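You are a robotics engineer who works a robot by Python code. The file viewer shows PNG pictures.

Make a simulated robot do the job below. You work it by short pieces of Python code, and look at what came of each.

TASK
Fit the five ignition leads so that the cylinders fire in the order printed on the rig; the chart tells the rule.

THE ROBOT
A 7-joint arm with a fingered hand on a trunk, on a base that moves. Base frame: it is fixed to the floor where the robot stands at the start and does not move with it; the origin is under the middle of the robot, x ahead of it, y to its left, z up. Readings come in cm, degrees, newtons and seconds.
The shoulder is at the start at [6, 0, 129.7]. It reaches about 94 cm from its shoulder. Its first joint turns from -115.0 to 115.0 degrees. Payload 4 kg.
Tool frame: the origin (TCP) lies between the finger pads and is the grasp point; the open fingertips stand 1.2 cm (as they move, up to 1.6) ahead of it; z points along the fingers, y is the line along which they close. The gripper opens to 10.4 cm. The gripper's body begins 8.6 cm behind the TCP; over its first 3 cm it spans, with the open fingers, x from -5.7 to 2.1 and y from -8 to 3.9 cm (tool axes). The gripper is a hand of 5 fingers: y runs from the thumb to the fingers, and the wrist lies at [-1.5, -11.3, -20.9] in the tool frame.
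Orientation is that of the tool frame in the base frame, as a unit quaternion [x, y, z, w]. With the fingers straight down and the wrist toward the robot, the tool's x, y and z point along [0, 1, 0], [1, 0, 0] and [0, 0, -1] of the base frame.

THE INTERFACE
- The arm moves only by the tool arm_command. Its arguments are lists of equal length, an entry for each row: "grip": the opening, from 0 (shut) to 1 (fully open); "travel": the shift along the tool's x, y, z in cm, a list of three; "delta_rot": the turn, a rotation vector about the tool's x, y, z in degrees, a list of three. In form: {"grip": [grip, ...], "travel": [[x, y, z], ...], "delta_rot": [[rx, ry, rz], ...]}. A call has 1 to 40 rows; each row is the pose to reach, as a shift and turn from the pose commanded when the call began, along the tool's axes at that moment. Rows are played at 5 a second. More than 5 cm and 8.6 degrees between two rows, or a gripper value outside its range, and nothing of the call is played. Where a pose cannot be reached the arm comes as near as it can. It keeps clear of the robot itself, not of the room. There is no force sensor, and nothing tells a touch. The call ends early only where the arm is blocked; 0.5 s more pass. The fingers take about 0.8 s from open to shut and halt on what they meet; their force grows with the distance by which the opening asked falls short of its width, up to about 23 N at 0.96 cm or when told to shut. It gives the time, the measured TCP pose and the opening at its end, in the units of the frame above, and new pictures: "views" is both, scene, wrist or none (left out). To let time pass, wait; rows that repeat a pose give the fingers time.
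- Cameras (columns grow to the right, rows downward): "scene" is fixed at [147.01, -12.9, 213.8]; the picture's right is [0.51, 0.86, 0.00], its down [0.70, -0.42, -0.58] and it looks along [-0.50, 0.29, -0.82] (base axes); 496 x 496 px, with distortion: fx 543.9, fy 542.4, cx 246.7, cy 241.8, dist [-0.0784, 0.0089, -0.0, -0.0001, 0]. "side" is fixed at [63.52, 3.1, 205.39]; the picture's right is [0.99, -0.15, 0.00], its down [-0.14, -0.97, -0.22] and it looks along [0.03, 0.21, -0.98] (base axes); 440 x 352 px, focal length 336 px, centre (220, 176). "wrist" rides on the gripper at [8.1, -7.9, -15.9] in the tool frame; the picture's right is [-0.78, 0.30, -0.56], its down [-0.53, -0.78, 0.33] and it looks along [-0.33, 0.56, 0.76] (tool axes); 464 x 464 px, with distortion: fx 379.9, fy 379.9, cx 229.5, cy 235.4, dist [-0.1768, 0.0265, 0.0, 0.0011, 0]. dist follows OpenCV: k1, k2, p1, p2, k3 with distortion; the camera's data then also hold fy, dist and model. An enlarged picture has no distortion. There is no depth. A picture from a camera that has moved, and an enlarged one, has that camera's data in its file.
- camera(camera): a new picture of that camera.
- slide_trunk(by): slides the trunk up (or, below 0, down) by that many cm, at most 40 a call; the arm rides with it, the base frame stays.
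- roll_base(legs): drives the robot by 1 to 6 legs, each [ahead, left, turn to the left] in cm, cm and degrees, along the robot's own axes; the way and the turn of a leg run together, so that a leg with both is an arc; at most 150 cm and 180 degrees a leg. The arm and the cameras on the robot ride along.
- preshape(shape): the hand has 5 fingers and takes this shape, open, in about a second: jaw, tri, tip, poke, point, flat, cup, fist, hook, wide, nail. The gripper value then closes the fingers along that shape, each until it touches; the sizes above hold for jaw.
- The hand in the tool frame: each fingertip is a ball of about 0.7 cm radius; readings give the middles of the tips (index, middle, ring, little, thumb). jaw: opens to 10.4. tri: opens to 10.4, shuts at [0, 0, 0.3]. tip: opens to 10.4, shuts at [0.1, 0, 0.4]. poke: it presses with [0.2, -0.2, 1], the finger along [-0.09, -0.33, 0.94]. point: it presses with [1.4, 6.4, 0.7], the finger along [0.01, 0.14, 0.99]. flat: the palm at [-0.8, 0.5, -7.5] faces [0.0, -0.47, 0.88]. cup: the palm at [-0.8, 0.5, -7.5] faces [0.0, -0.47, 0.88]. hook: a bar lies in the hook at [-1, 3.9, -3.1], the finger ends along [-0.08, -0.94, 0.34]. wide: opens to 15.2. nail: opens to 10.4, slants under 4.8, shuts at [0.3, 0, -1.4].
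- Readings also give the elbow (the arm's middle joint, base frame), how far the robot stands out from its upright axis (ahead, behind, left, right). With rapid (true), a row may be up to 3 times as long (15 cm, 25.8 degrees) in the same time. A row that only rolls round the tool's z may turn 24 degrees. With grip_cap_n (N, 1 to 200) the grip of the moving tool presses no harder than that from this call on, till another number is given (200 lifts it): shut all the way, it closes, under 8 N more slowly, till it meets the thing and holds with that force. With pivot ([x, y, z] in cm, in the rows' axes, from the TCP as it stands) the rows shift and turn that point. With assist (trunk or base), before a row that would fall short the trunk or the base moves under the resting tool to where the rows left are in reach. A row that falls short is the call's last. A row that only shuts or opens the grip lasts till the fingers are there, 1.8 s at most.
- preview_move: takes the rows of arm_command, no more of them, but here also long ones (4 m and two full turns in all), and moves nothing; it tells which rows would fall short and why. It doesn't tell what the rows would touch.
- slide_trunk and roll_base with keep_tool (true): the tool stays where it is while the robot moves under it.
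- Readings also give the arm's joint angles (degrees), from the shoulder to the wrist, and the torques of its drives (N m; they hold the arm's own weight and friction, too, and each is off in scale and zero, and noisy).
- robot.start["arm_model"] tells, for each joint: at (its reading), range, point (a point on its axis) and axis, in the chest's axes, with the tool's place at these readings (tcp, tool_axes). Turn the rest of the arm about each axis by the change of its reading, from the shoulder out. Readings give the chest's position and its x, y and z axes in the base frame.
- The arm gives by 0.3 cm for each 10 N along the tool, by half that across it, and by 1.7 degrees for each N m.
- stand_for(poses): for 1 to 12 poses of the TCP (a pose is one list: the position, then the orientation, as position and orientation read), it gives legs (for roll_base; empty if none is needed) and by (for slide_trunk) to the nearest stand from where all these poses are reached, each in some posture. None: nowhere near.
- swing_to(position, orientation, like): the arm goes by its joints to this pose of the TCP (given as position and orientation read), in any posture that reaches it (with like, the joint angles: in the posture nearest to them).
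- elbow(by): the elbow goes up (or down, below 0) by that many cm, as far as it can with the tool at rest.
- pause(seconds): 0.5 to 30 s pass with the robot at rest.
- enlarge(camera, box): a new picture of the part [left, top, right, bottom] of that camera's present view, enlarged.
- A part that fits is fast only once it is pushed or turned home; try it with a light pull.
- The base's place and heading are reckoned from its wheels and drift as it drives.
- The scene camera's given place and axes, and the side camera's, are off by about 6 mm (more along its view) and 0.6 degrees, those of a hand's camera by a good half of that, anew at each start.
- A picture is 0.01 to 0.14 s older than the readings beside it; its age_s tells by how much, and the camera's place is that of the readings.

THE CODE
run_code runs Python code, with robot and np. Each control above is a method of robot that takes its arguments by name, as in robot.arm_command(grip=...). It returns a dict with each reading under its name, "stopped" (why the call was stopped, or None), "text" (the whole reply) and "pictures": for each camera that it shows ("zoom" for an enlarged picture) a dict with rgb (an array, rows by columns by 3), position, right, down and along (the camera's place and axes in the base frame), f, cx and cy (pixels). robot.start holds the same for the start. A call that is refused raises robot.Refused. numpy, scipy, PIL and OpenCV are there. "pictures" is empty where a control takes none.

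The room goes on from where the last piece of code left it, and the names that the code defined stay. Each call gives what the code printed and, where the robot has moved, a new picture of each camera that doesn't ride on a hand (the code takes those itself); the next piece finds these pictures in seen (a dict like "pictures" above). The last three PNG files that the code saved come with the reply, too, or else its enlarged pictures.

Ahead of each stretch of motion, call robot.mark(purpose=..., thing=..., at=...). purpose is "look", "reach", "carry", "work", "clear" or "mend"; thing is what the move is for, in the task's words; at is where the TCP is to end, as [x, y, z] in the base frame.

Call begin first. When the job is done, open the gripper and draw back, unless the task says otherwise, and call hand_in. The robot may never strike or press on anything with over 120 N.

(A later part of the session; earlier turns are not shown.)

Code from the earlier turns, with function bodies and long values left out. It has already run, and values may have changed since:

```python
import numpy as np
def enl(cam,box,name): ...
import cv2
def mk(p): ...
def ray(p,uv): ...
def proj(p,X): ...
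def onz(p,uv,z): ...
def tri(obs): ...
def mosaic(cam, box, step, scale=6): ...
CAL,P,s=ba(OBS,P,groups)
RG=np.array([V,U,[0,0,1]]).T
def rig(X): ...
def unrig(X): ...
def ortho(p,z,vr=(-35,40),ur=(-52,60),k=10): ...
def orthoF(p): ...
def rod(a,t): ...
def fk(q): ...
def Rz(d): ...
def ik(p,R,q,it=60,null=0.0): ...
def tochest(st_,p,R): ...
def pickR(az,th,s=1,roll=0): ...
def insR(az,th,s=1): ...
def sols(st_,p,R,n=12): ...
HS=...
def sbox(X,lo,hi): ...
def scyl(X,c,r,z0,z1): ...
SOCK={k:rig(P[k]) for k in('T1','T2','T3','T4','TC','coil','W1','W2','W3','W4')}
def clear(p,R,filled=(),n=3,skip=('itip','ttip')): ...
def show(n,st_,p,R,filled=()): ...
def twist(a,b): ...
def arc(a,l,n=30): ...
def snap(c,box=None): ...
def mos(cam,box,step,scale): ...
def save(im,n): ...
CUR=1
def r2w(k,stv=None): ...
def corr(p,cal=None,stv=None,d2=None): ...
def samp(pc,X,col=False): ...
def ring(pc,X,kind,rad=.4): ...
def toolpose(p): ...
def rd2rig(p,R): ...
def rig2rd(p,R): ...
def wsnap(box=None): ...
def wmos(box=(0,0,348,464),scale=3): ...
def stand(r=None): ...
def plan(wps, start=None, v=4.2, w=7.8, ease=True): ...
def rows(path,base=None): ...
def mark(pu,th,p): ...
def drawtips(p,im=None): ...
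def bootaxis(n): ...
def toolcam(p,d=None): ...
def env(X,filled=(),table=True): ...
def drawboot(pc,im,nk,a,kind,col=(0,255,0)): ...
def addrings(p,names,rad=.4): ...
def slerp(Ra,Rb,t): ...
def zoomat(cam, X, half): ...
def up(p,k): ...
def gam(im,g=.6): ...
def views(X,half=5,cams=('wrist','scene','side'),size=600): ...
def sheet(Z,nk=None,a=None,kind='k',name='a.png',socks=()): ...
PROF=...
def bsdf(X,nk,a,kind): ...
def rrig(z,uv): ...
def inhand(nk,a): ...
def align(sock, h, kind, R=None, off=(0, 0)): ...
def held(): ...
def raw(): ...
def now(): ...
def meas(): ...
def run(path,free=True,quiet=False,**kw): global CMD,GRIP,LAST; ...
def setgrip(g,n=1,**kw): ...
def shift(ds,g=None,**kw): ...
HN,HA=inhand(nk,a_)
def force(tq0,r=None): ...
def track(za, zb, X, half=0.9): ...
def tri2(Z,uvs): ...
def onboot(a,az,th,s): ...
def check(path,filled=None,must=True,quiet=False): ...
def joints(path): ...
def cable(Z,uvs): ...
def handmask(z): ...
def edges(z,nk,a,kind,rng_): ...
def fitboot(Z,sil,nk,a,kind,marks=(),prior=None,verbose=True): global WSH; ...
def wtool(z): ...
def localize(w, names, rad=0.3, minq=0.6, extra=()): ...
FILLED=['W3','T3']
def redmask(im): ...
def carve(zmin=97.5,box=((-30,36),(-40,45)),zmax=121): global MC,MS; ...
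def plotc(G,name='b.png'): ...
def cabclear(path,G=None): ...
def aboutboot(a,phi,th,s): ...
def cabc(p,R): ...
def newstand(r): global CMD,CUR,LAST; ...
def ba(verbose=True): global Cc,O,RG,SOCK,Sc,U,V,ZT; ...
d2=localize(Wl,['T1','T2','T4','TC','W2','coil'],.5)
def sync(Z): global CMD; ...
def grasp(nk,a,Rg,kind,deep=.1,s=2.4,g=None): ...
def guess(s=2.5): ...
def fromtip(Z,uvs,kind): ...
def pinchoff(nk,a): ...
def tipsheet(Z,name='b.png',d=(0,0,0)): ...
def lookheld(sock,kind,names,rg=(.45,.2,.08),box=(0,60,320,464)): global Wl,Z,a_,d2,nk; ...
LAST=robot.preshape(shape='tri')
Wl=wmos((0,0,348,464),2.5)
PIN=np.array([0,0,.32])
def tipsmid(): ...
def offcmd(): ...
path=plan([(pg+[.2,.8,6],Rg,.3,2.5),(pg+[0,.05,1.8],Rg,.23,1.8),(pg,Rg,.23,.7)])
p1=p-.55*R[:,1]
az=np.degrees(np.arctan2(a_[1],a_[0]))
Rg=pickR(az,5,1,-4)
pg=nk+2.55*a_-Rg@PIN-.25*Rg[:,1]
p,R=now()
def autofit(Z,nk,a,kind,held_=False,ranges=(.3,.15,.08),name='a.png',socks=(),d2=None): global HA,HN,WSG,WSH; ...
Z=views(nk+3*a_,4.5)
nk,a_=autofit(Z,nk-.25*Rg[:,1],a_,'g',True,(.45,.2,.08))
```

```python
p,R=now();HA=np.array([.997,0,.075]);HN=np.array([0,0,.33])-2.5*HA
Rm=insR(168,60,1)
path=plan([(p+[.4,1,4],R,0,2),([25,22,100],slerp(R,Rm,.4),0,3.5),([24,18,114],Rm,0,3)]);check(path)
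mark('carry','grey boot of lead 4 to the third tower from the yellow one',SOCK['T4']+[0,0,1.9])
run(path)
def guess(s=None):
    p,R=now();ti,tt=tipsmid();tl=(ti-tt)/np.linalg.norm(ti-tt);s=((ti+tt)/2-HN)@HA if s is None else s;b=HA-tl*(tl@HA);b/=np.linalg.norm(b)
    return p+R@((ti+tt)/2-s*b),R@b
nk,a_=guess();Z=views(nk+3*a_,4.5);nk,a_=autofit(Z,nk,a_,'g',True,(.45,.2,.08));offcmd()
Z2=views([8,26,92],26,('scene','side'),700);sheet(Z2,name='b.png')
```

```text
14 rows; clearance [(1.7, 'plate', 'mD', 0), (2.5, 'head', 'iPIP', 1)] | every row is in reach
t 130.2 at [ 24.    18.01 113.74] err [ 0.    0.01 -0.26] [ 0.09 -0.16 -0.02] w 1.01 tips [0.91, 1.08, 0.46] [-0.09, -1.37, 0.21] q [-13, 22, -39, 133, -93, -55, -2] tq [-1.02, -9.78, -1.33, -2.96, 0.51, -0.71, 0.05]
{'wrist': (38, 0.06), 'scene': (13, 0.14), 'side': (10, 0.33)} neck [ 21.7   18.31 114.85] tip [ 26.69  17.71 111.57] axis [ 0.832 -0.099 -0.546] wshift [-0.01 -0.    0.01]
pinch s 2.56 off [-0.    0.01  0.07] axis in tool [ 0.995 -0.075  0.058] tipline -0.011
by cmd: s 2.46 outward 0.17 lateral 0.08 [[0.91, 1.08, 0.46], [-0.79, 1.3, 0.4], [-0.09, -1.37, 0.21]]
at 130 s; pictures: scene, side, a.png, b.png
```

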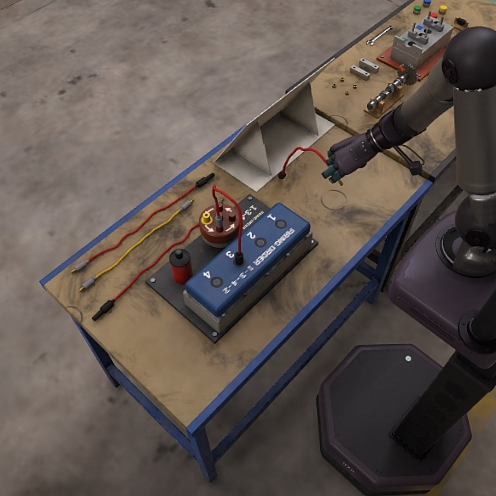

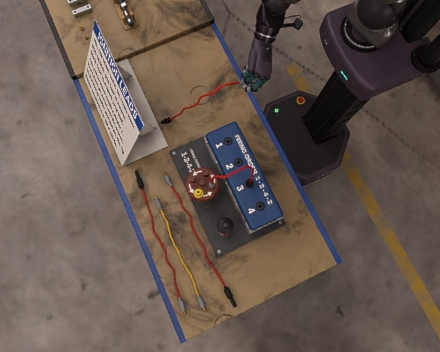

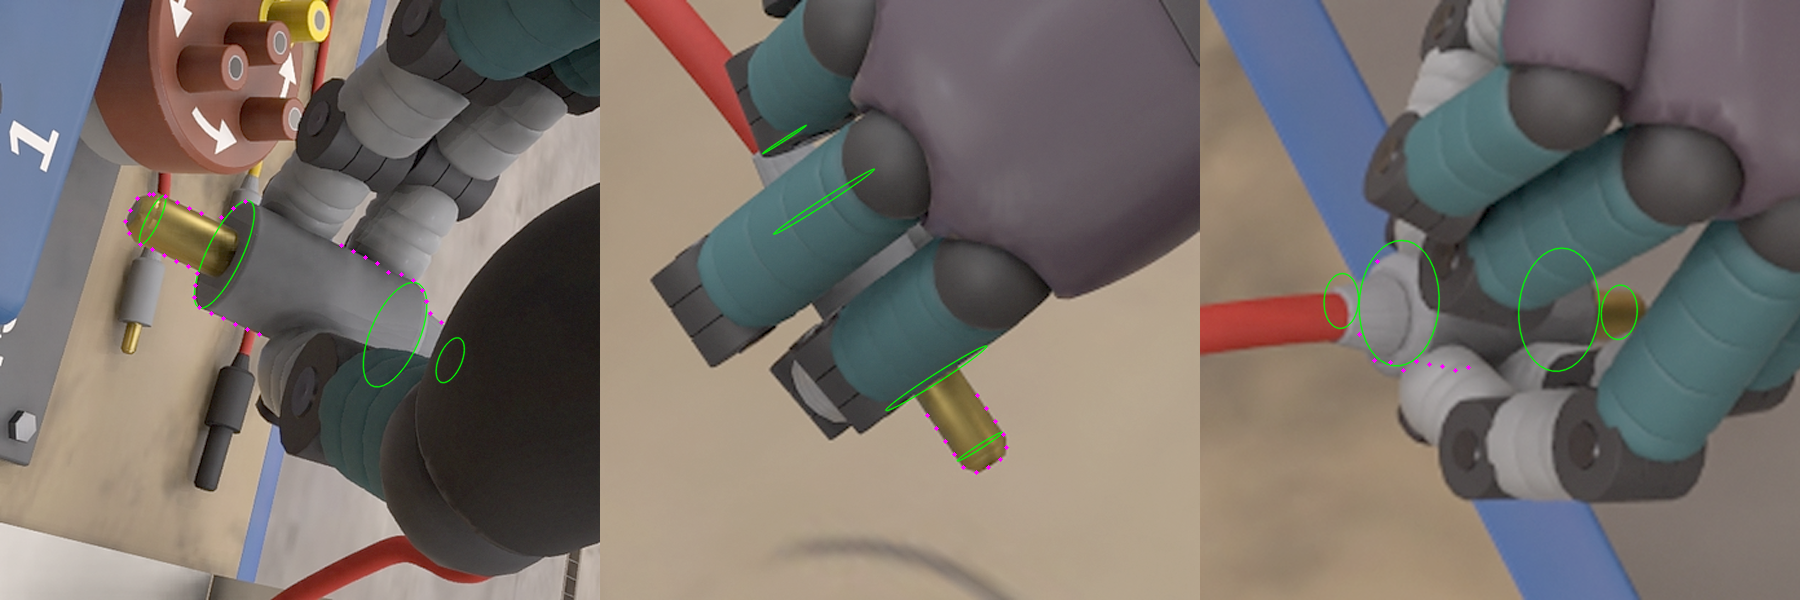

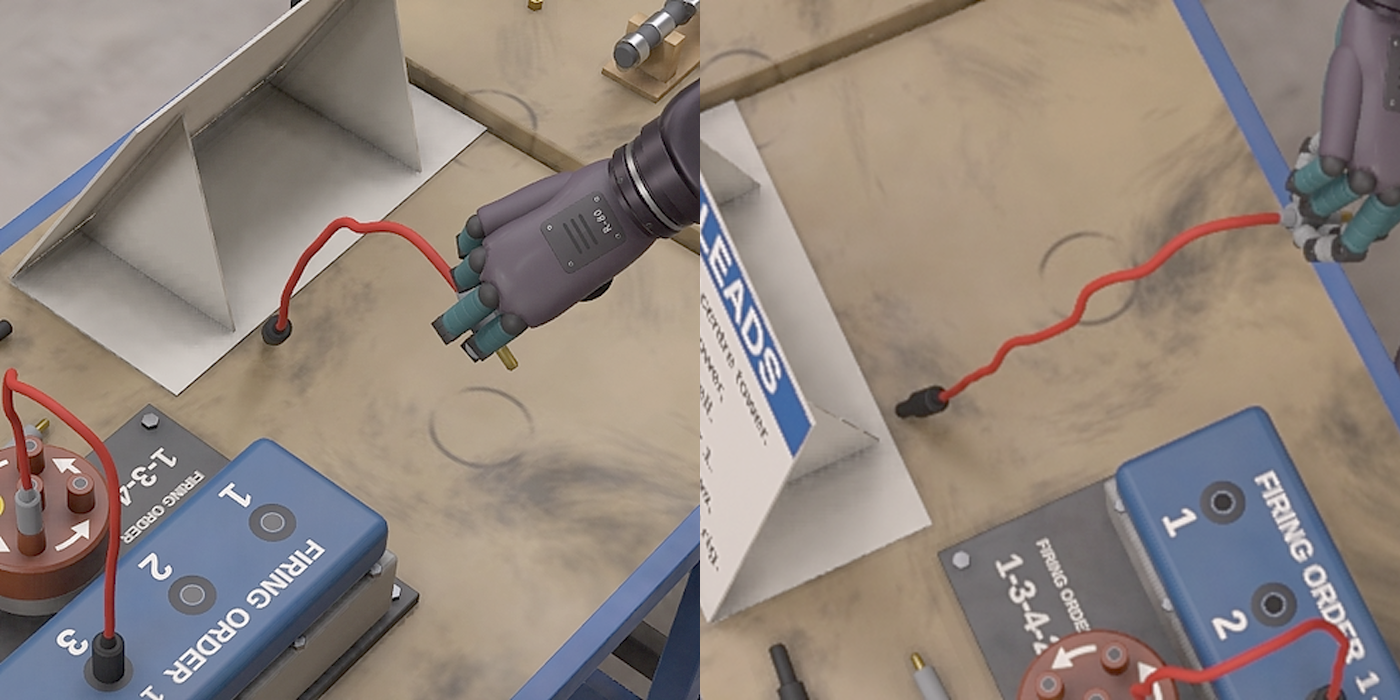

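```python
print(tri2(Z2,{'scene':(281,330),'side':(244,397)}),rig(onz(corr(Z2['side']),(198,412),ZT+.3)))
p,R=now();p1,R1=align('T4',2.0,'g',insR(219,5,1));print(clear(*align('T4',-2.3,'g',R1),FILLED,5))
path=plan([([18,13,107.5],insR(174,22,1),0,3),([8,6,102],slerp(insR(174,22,1),R1,.7),0,3),(p1+[.5,.3,.8],R1,0,2),(p1,R1,0,1.2)],w=7);check(path);cabclear(path)
run(path)
def lookheld(sock,kind,names,rg=(.45,.2,.08),box=(0,60,320,464)):
    global nk,a_,Z,Wl,d2
    Wl=wmos(box,3);d2=localize(Wl,names,.5)
    nk,a_=guess();Z=views(nk+4.3*a_,4.6);nk,a_=autofit(Z,nk,a_,kind,True,rg,socks=[sock],d2=d2 if len(Wl['ob'])>1 else None);offcmd()
lookheld('T4','g',['T1','T2','T4','TC','coil'])
Z2=views([4,18,92],24,('scene','side'),600);sheet(Z2,name='c.png')
```

```text
(array([-0.42350866, 28.5755407 , 86.06821911]), [0.04, 0.04]) [-4.10551457 31.54061166 80.25215308]
[(0.1, 'cover', 'p4'), (1.6, 'head', 'cam'), (1.8, 'T4', 'iDIP'), (1.8, 'dist', 'iDIP'), (3.4, 'plate', 'cam')]
17 rows; clearance [(2.3, 'cover', 'cam', 16), (2.4, 'cover', 'cam', 15)] | every row is in reach
cable: 21.6mD 20.5mD 19.4mD 18.1mD 16.8mD 15.5mP 14.2mD 12.7mD 11.2mD 10.0mD 9.2mP 8.6itip 7.3itip 6.2itip 5.6itip 5.7mD 5.7mD
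t 134.4 at [ 2.93  2.76 98.97] err [-0.   -0.09 -0.1 ] [-0.18  0.04  0.24] w 0.82 tips [1.02, 1.08, 0.37] [0.07, -1.48, 0.31] q [-3, 87, -20, 70, -68, -101, -57] tq [-1.09, -21.59, -1.07, -2.59, 0.6, -1.2, 0.09]
T1 [-25.8  55. ] 0.07; T2 [ 13.2 -18.5] 0.27; T4 [-34.3  81.2] 0.07; TC [-13.2  29.5] 0.13; coil [-6.9 10.2] 0.14; Traceback (most recent call last):
  File "code72", line 8, in lookheld
    Wl=wmos(box,3);d2=localize(Wl,names,.5)
                      ~~~~~~~~^^^^^^^^^^^^^
  File "code41", line 14, in localize
    s=least_squares(f,np.zeros(6),loss='soft_l1');w['d2']=s.x
  File "code41", line 13, in f
    w['d2']=x;return np.r_[((proj(corr(w),[P[k] for k,_ in ob])-[uv for _,uv in ob])/.8).ravel(),x/[.08,.08,.08,.08,.08,.08]]
                             ~~~~^^^^^^^^^^^^^^^^^^^^^^^^^^^^^^
  File "code2", line 19, in proj
    return uv.reshape(-1,2)
           ^^^^^^^^^^
AttributeError: 'NoneType' object has no attribute 'reshape'
at 134 s; pictures: scene, side, 872_zoom.png, 873_zoom.png, 874_zoom.png
```

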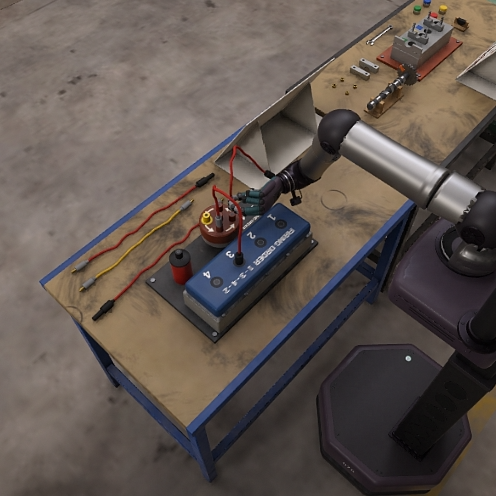

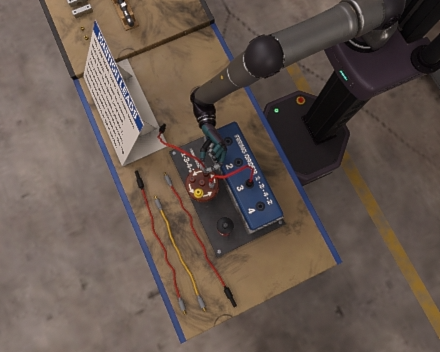

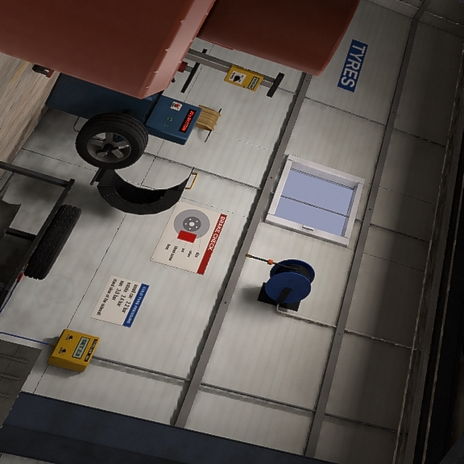

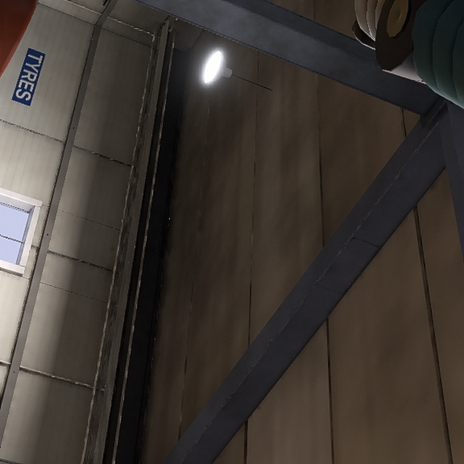

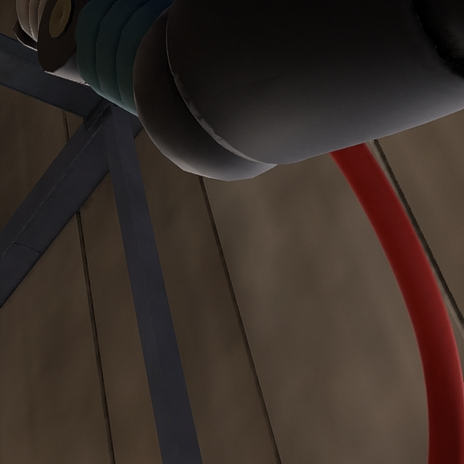

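```python
def drawtowers(z,im,names=('T1','T2','T3','T4','TC')):
    t=np.linspace(0,6.3,40)
    for k in names:
        for dz,rr in((0,.92),):
            cv2.polylines(im,[(proj(corr(z),P[k]+[0,0,dz]+rr*np.c_[np.cos(t),np.sin(t),0*t])*16).astype(np.int32)],True,(0,255,255),1,cv2.LINE_AA,4)
    return im
nk,a_=guess();Z=views(nk+4.5*a_,4.8);nk,a_=autofit(Z,nk,a_,'g',True,(.45,.2,.08),socks=['T4']);offcmd()
z=up(Z['wrist'],1.3);save(drawtowers(z,gam(z['rgb']).copy()),'b.png')
Z2=views([2,18,92],24,('scene','side'),600);sheet(Z2,name='c.png')
```

```text
{'wrist': (28, 0.08), 'scene': (18, 0.16), 'side': (16, 0.14)} neck [  2.32   2.65 101.28] tip [ 2.75  2.29 95.3 ] axis [ 0.071 -0.061 -0.996] wshift [-0.11  0.   -0.08]
tip - T4 [ 0.2  -0.25  1.78]
pinch s 2.53 off [-0.01  0.15  0.18] axis in tool [0.999 0.015 0.038] tipline 0.04
by cmd: s 2.37 outward 0.18 lateral 0.17 [[1.02, 1.08, 0.37], [-0.76, 1.0, 0.49], [0.07, -1.48, 0.31]]
at 134 s; pictures: a.png, b.png, c.png
```

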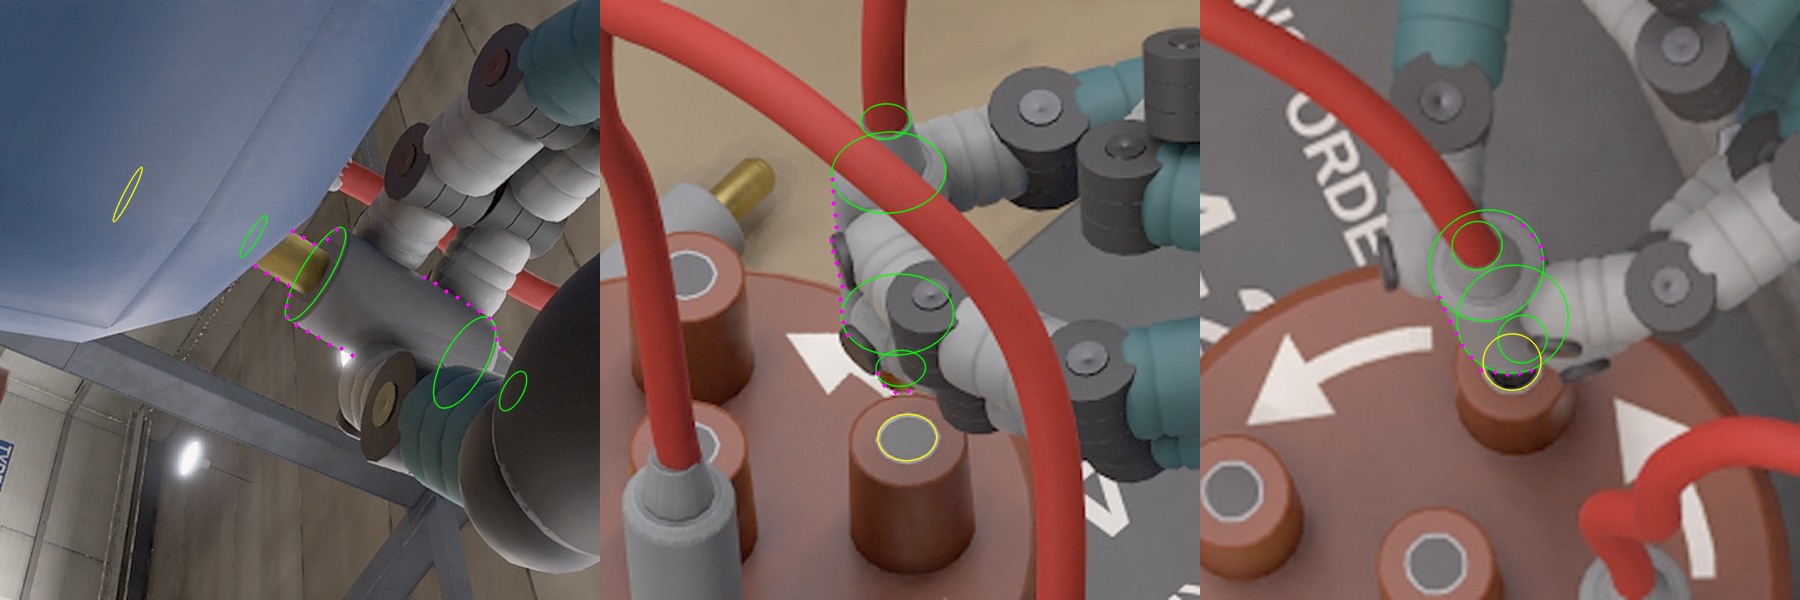

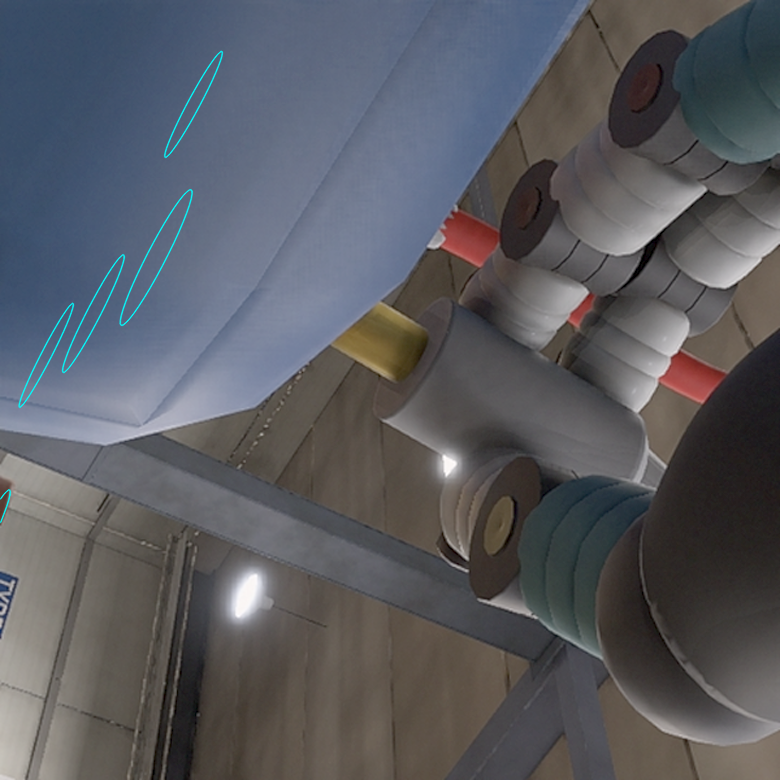

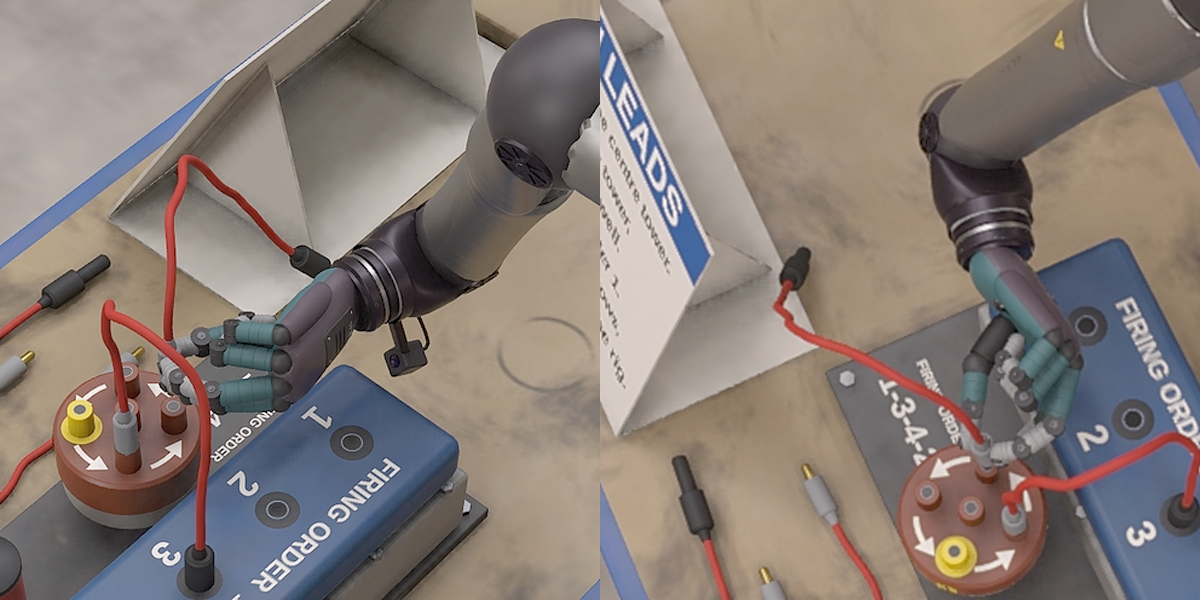

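```python
TQ0=np.array(LAST['joint torques'])
tipT=HN+6*HA;HA=np.array([.9975,.012,.065]);HA/=np.linalg.norm(HA);HN=tipT-6*HA
p1,R1=align('T4',.55,'g');p,R=now();print(clear(*align('T4',-2.0,'g'),FILLED,4),(p1-p).round(2))
mark('work','press the grey boot of lead 4 into its tower',p1-[0,0,2.2])
run([((p+p1)/2+(p1-p)*[.3,.3,0],slerp(R,R1,.75),0),(p1,R1,0),(p1-[0,0,.4],R1,0),(p1-[0,0,.8],R1,0),(p1-[0,0,1.25],R1,0)],free=False);print(force(TQ0))
nk,a_=held();Z=views(nk+4*a_,4.2,('scene','side'),800);sheet(Z,nk,a_,'g',socks=['T4'])
```

```text
[(0.8, 'cover', 'iM'), (1.8, 'T4', 'iDIP'), (2.1, 'dist', 'iDIP'), (2.1, 'head', 'cam')] [-0.02 -0.02 -1.22]
t 135.9 at [ 3.    2.67 96.65] err [ 0.08 -0.12  0.08] [-0.14  0.29  0.24] w 0.82 tips [1.02, 1.08, 0.37] [0.07, -1.48, 0.31] q [-4, 89, -21, 68, -68, -99, -61] tq [-0.52, -20.29, -2.03, -2.33, 0.37, -0.74, 0.13]
[-0.2 -1.2  1.9]
at 136 s; pictures: scene, side, a.png
```

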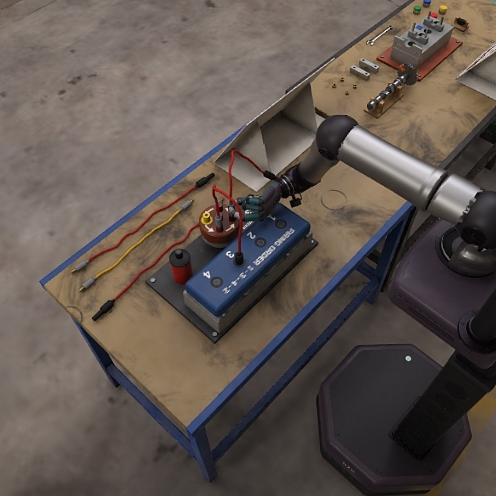

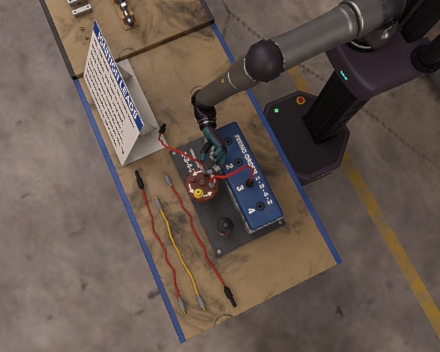

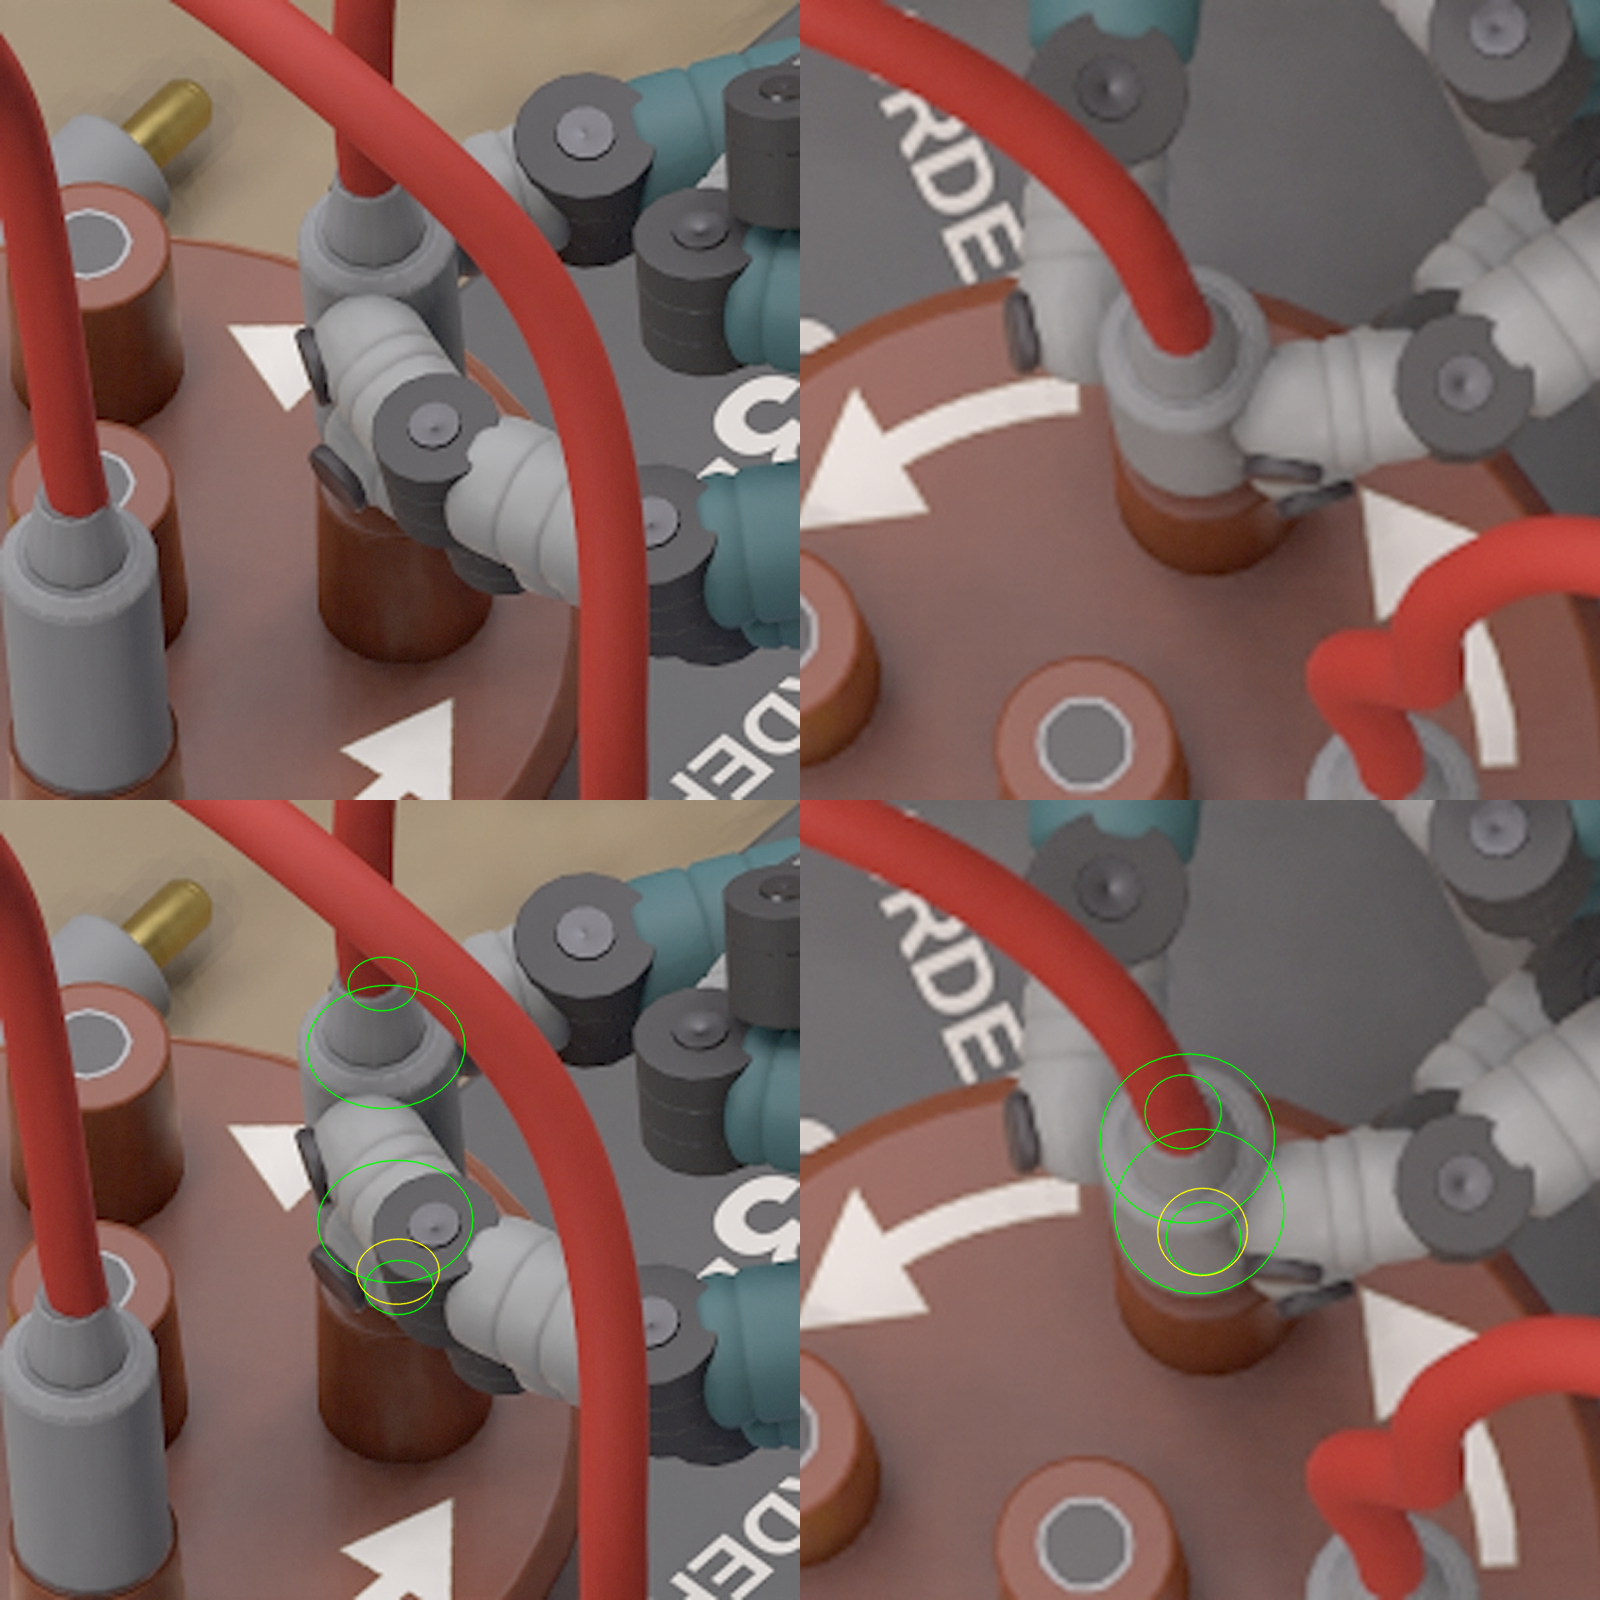

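```python
import inspect
print(now()[0].round(2), held()[0].round(2), held()[1].round(3), force(TQ0))
shift([[0,0,-.55],[0,0,-1.1],[0,0,-1.55],[0,0,-1.9]])
print(force(TQ0), held()[0].round(2))
Z=views(SOCK['T4']+[0,0,2],6);sheet(Z,*held(),'g',socks=('T4',))
```

```text
[ 2.92  2.8  96.57] [ 2.55  2.54 98.82] [ 0.  0. -1.] [-0.2 -1.2  1.9]
t 137.3 at [ 2.93  2.56 95.52] err [ 0.02 -0.24  0.85] [-0.8   0.75  0.25] w 0.97 tips [0.8, 1.13, 0.37] [-0.27, -1.43, 0.24] q [-4, 92, -20, 66, -68, -99, -61] tq [0.06, -9.58, -3.88, 1.41, -1.03, 4.08, 0.61]
[ 4.7 -1.1 22.7] [ 2.55  2.54 96.92]
at 137 s; pictures: scene, side, a.png
```

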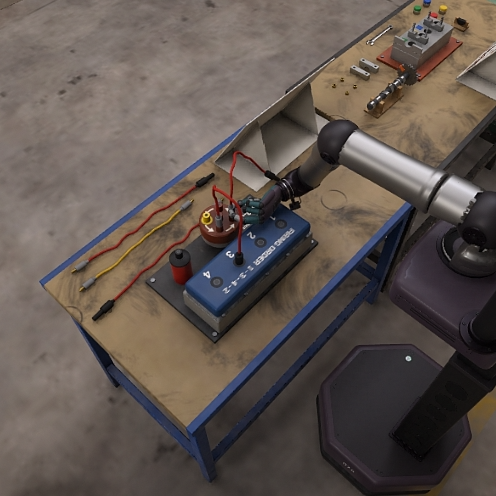

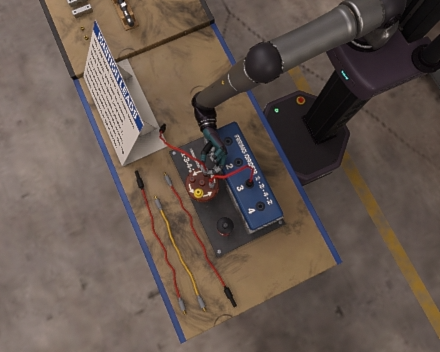

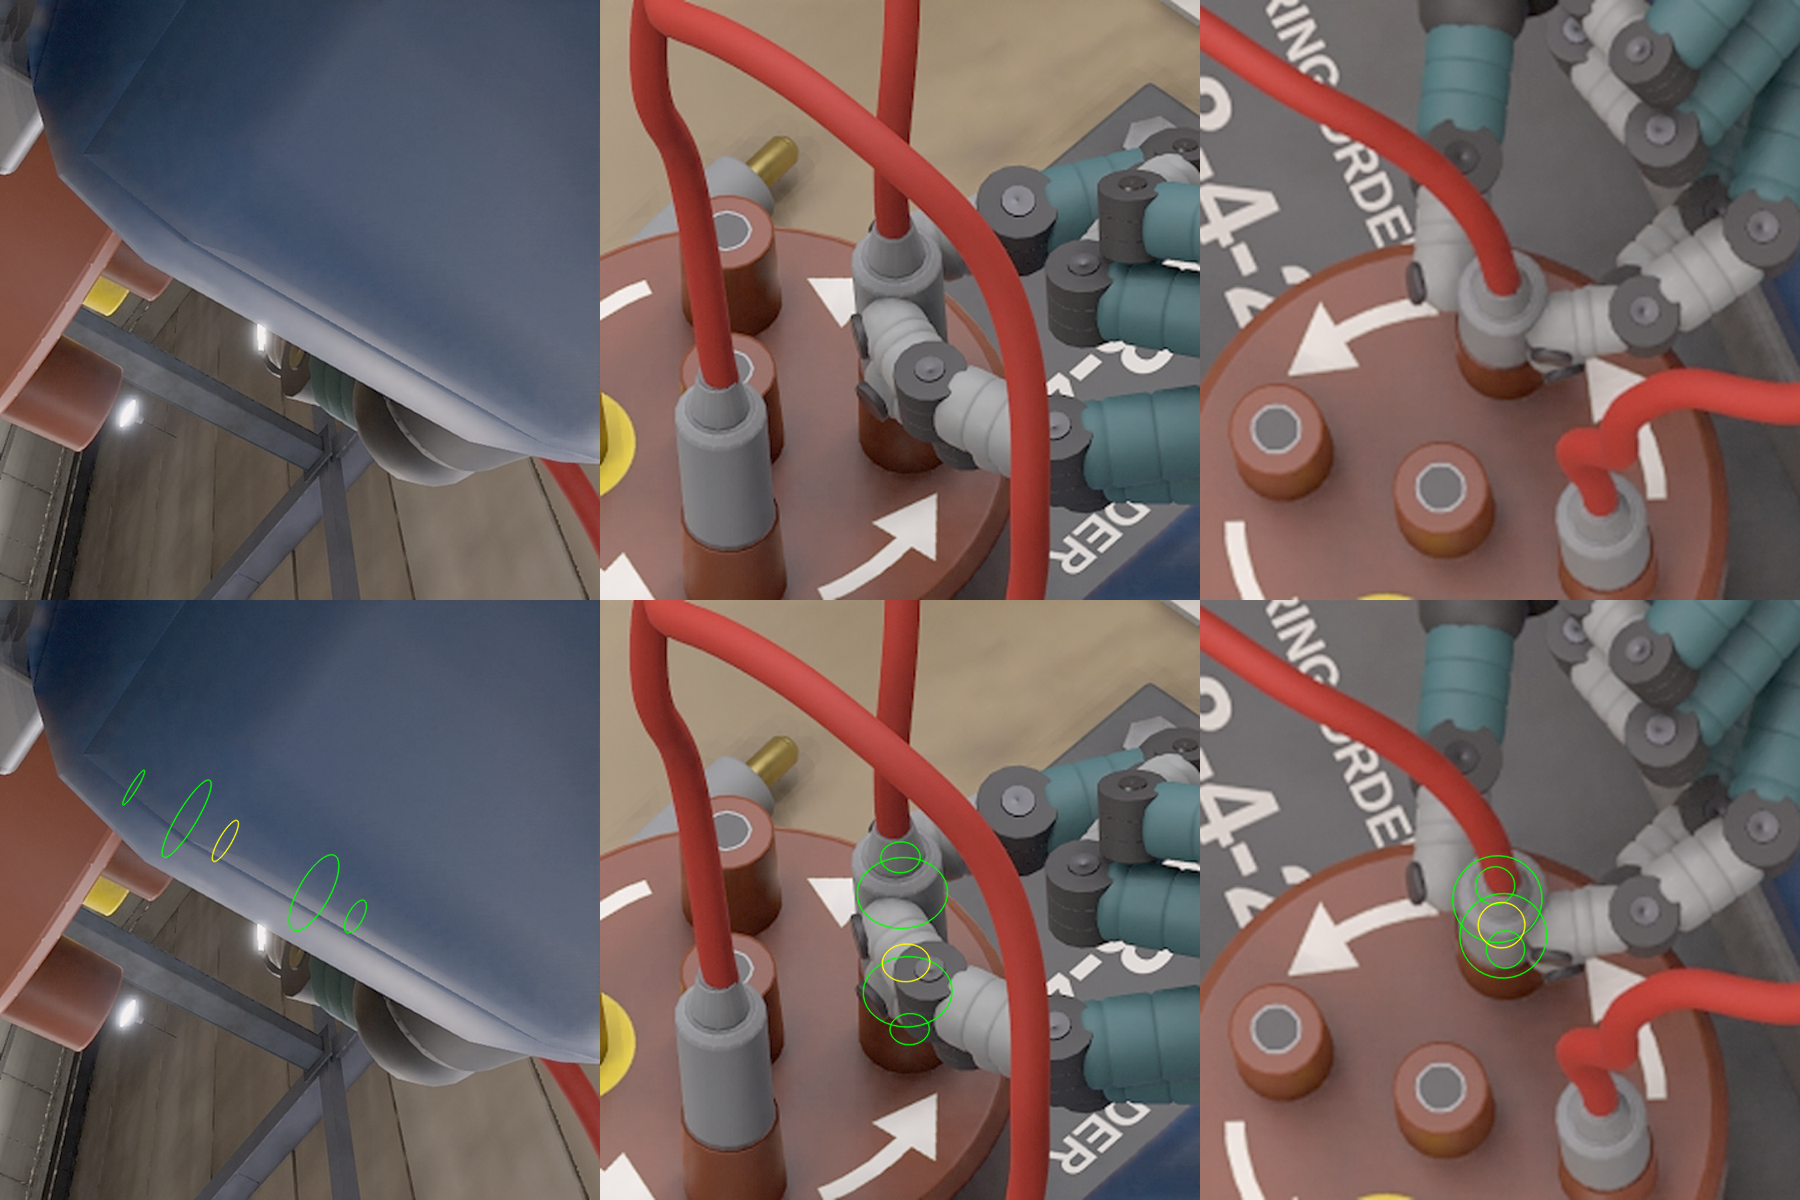

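```python
dn=np.array([0,0,-1.])
Z=views(SOCK['T4']+[0,0,2],4,cams=('scene','side'));sheet(Z,SOCK['T4']+[0,0,4.35],dn,'g',name='b.png')
shift([[0,0,.7],[0,0,1.4]])
print(force(TQ0), held()[0].round(2))
Z=views(SOCK['T4']+[0,0,2],4,cams=('scene','side'));sheet(Z,SOCK['T4']+[0,0,4.35],dn,'g')
```

```text
t 138.3 at [ 2.92  2.8  95.57] err [ 0.01 -0.   -0.5 ] [ 0.18 -0.26  0.13] w 0.97 tips [0.92, 1.19, 0.43] [0.11, -1.37, 0.28] q [-4, 90, -20, 68, -68, -98, -61] tq [-1.4, -29.48, -0.55, -4.34, 1.78, -3.98, -0.35]
[ -1.8  -0.7 -12.9] [ 2.55  2.54 98.32]
at 138 s; pictures: scene, side, b.png, a.png
```

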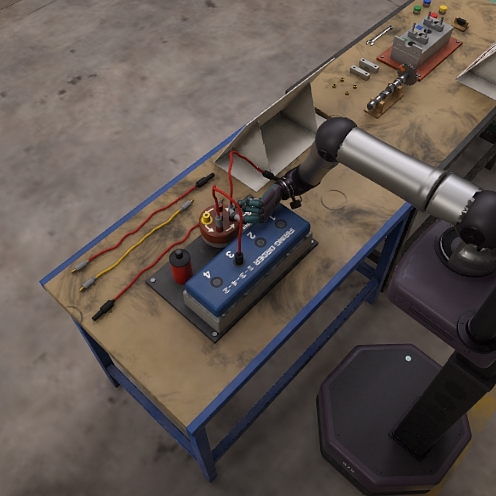

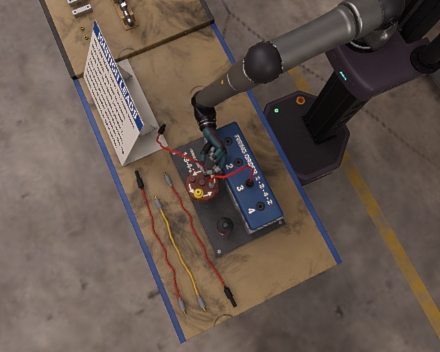

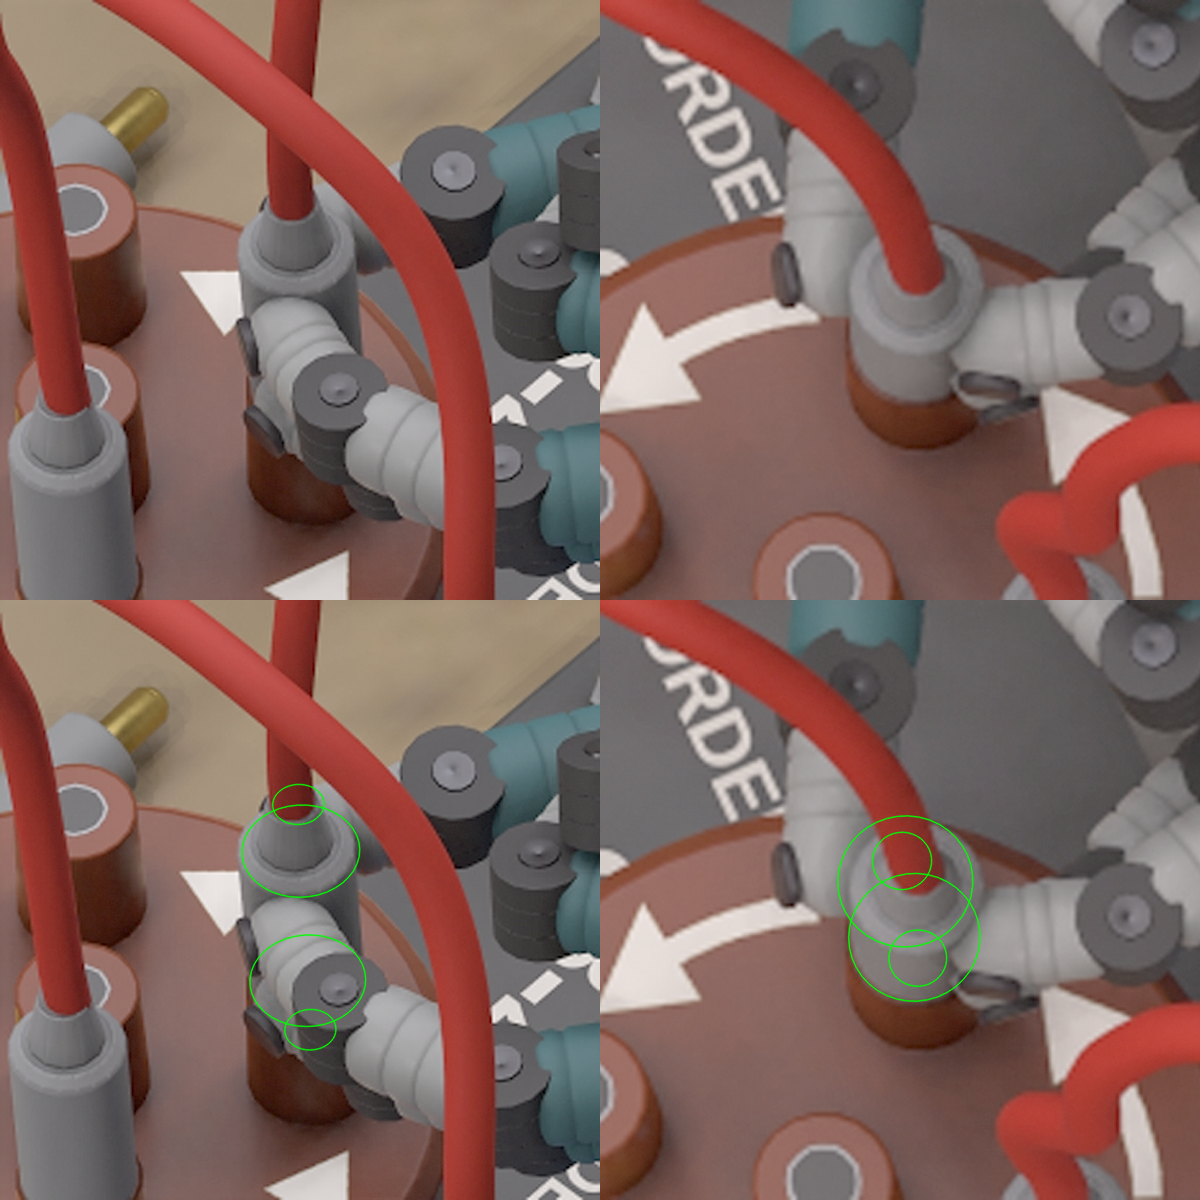

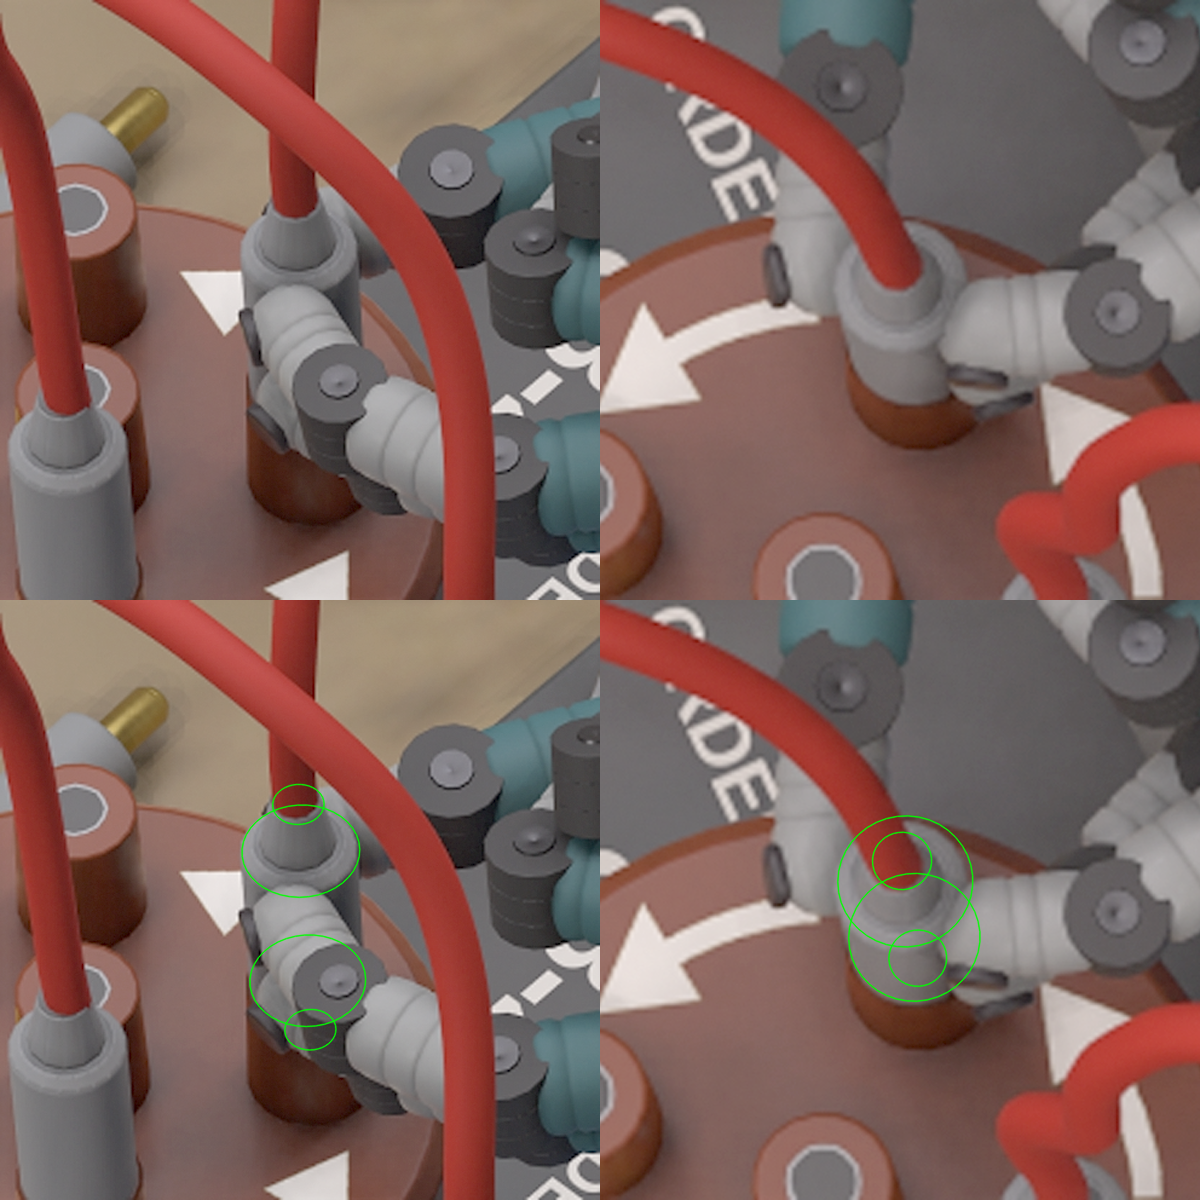

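```python
mark('clear','lead 4 grey boot in tower 4',now()[0]+[0,0,-.5])
p,R=now();run([(p+[0,0,-.5],R,0),(p+[0,0,-.5],R,.33)],free=False)
FILLED.append('T4')
Z=views(np.array([-2,29,84.]),9,cams=('scene','side'),size=800);sheet(Z)
```

```text
t 140.1 at [ 2.95  2.68 95.45] err [ 0.03 -0.11 -0.12] [0.01 0.12 0.22] w 3.53 tips [0.9, 2.44, 0.41] [0.12, -2.66, 0.39] q [-4, 91, -20, 67, -68, -99, -61] tq [-1.85, -21.83, -1.59, -1.81, 0.55, -1.19, 0.13]
at 140 s; pictures: scene, side, a.png
```

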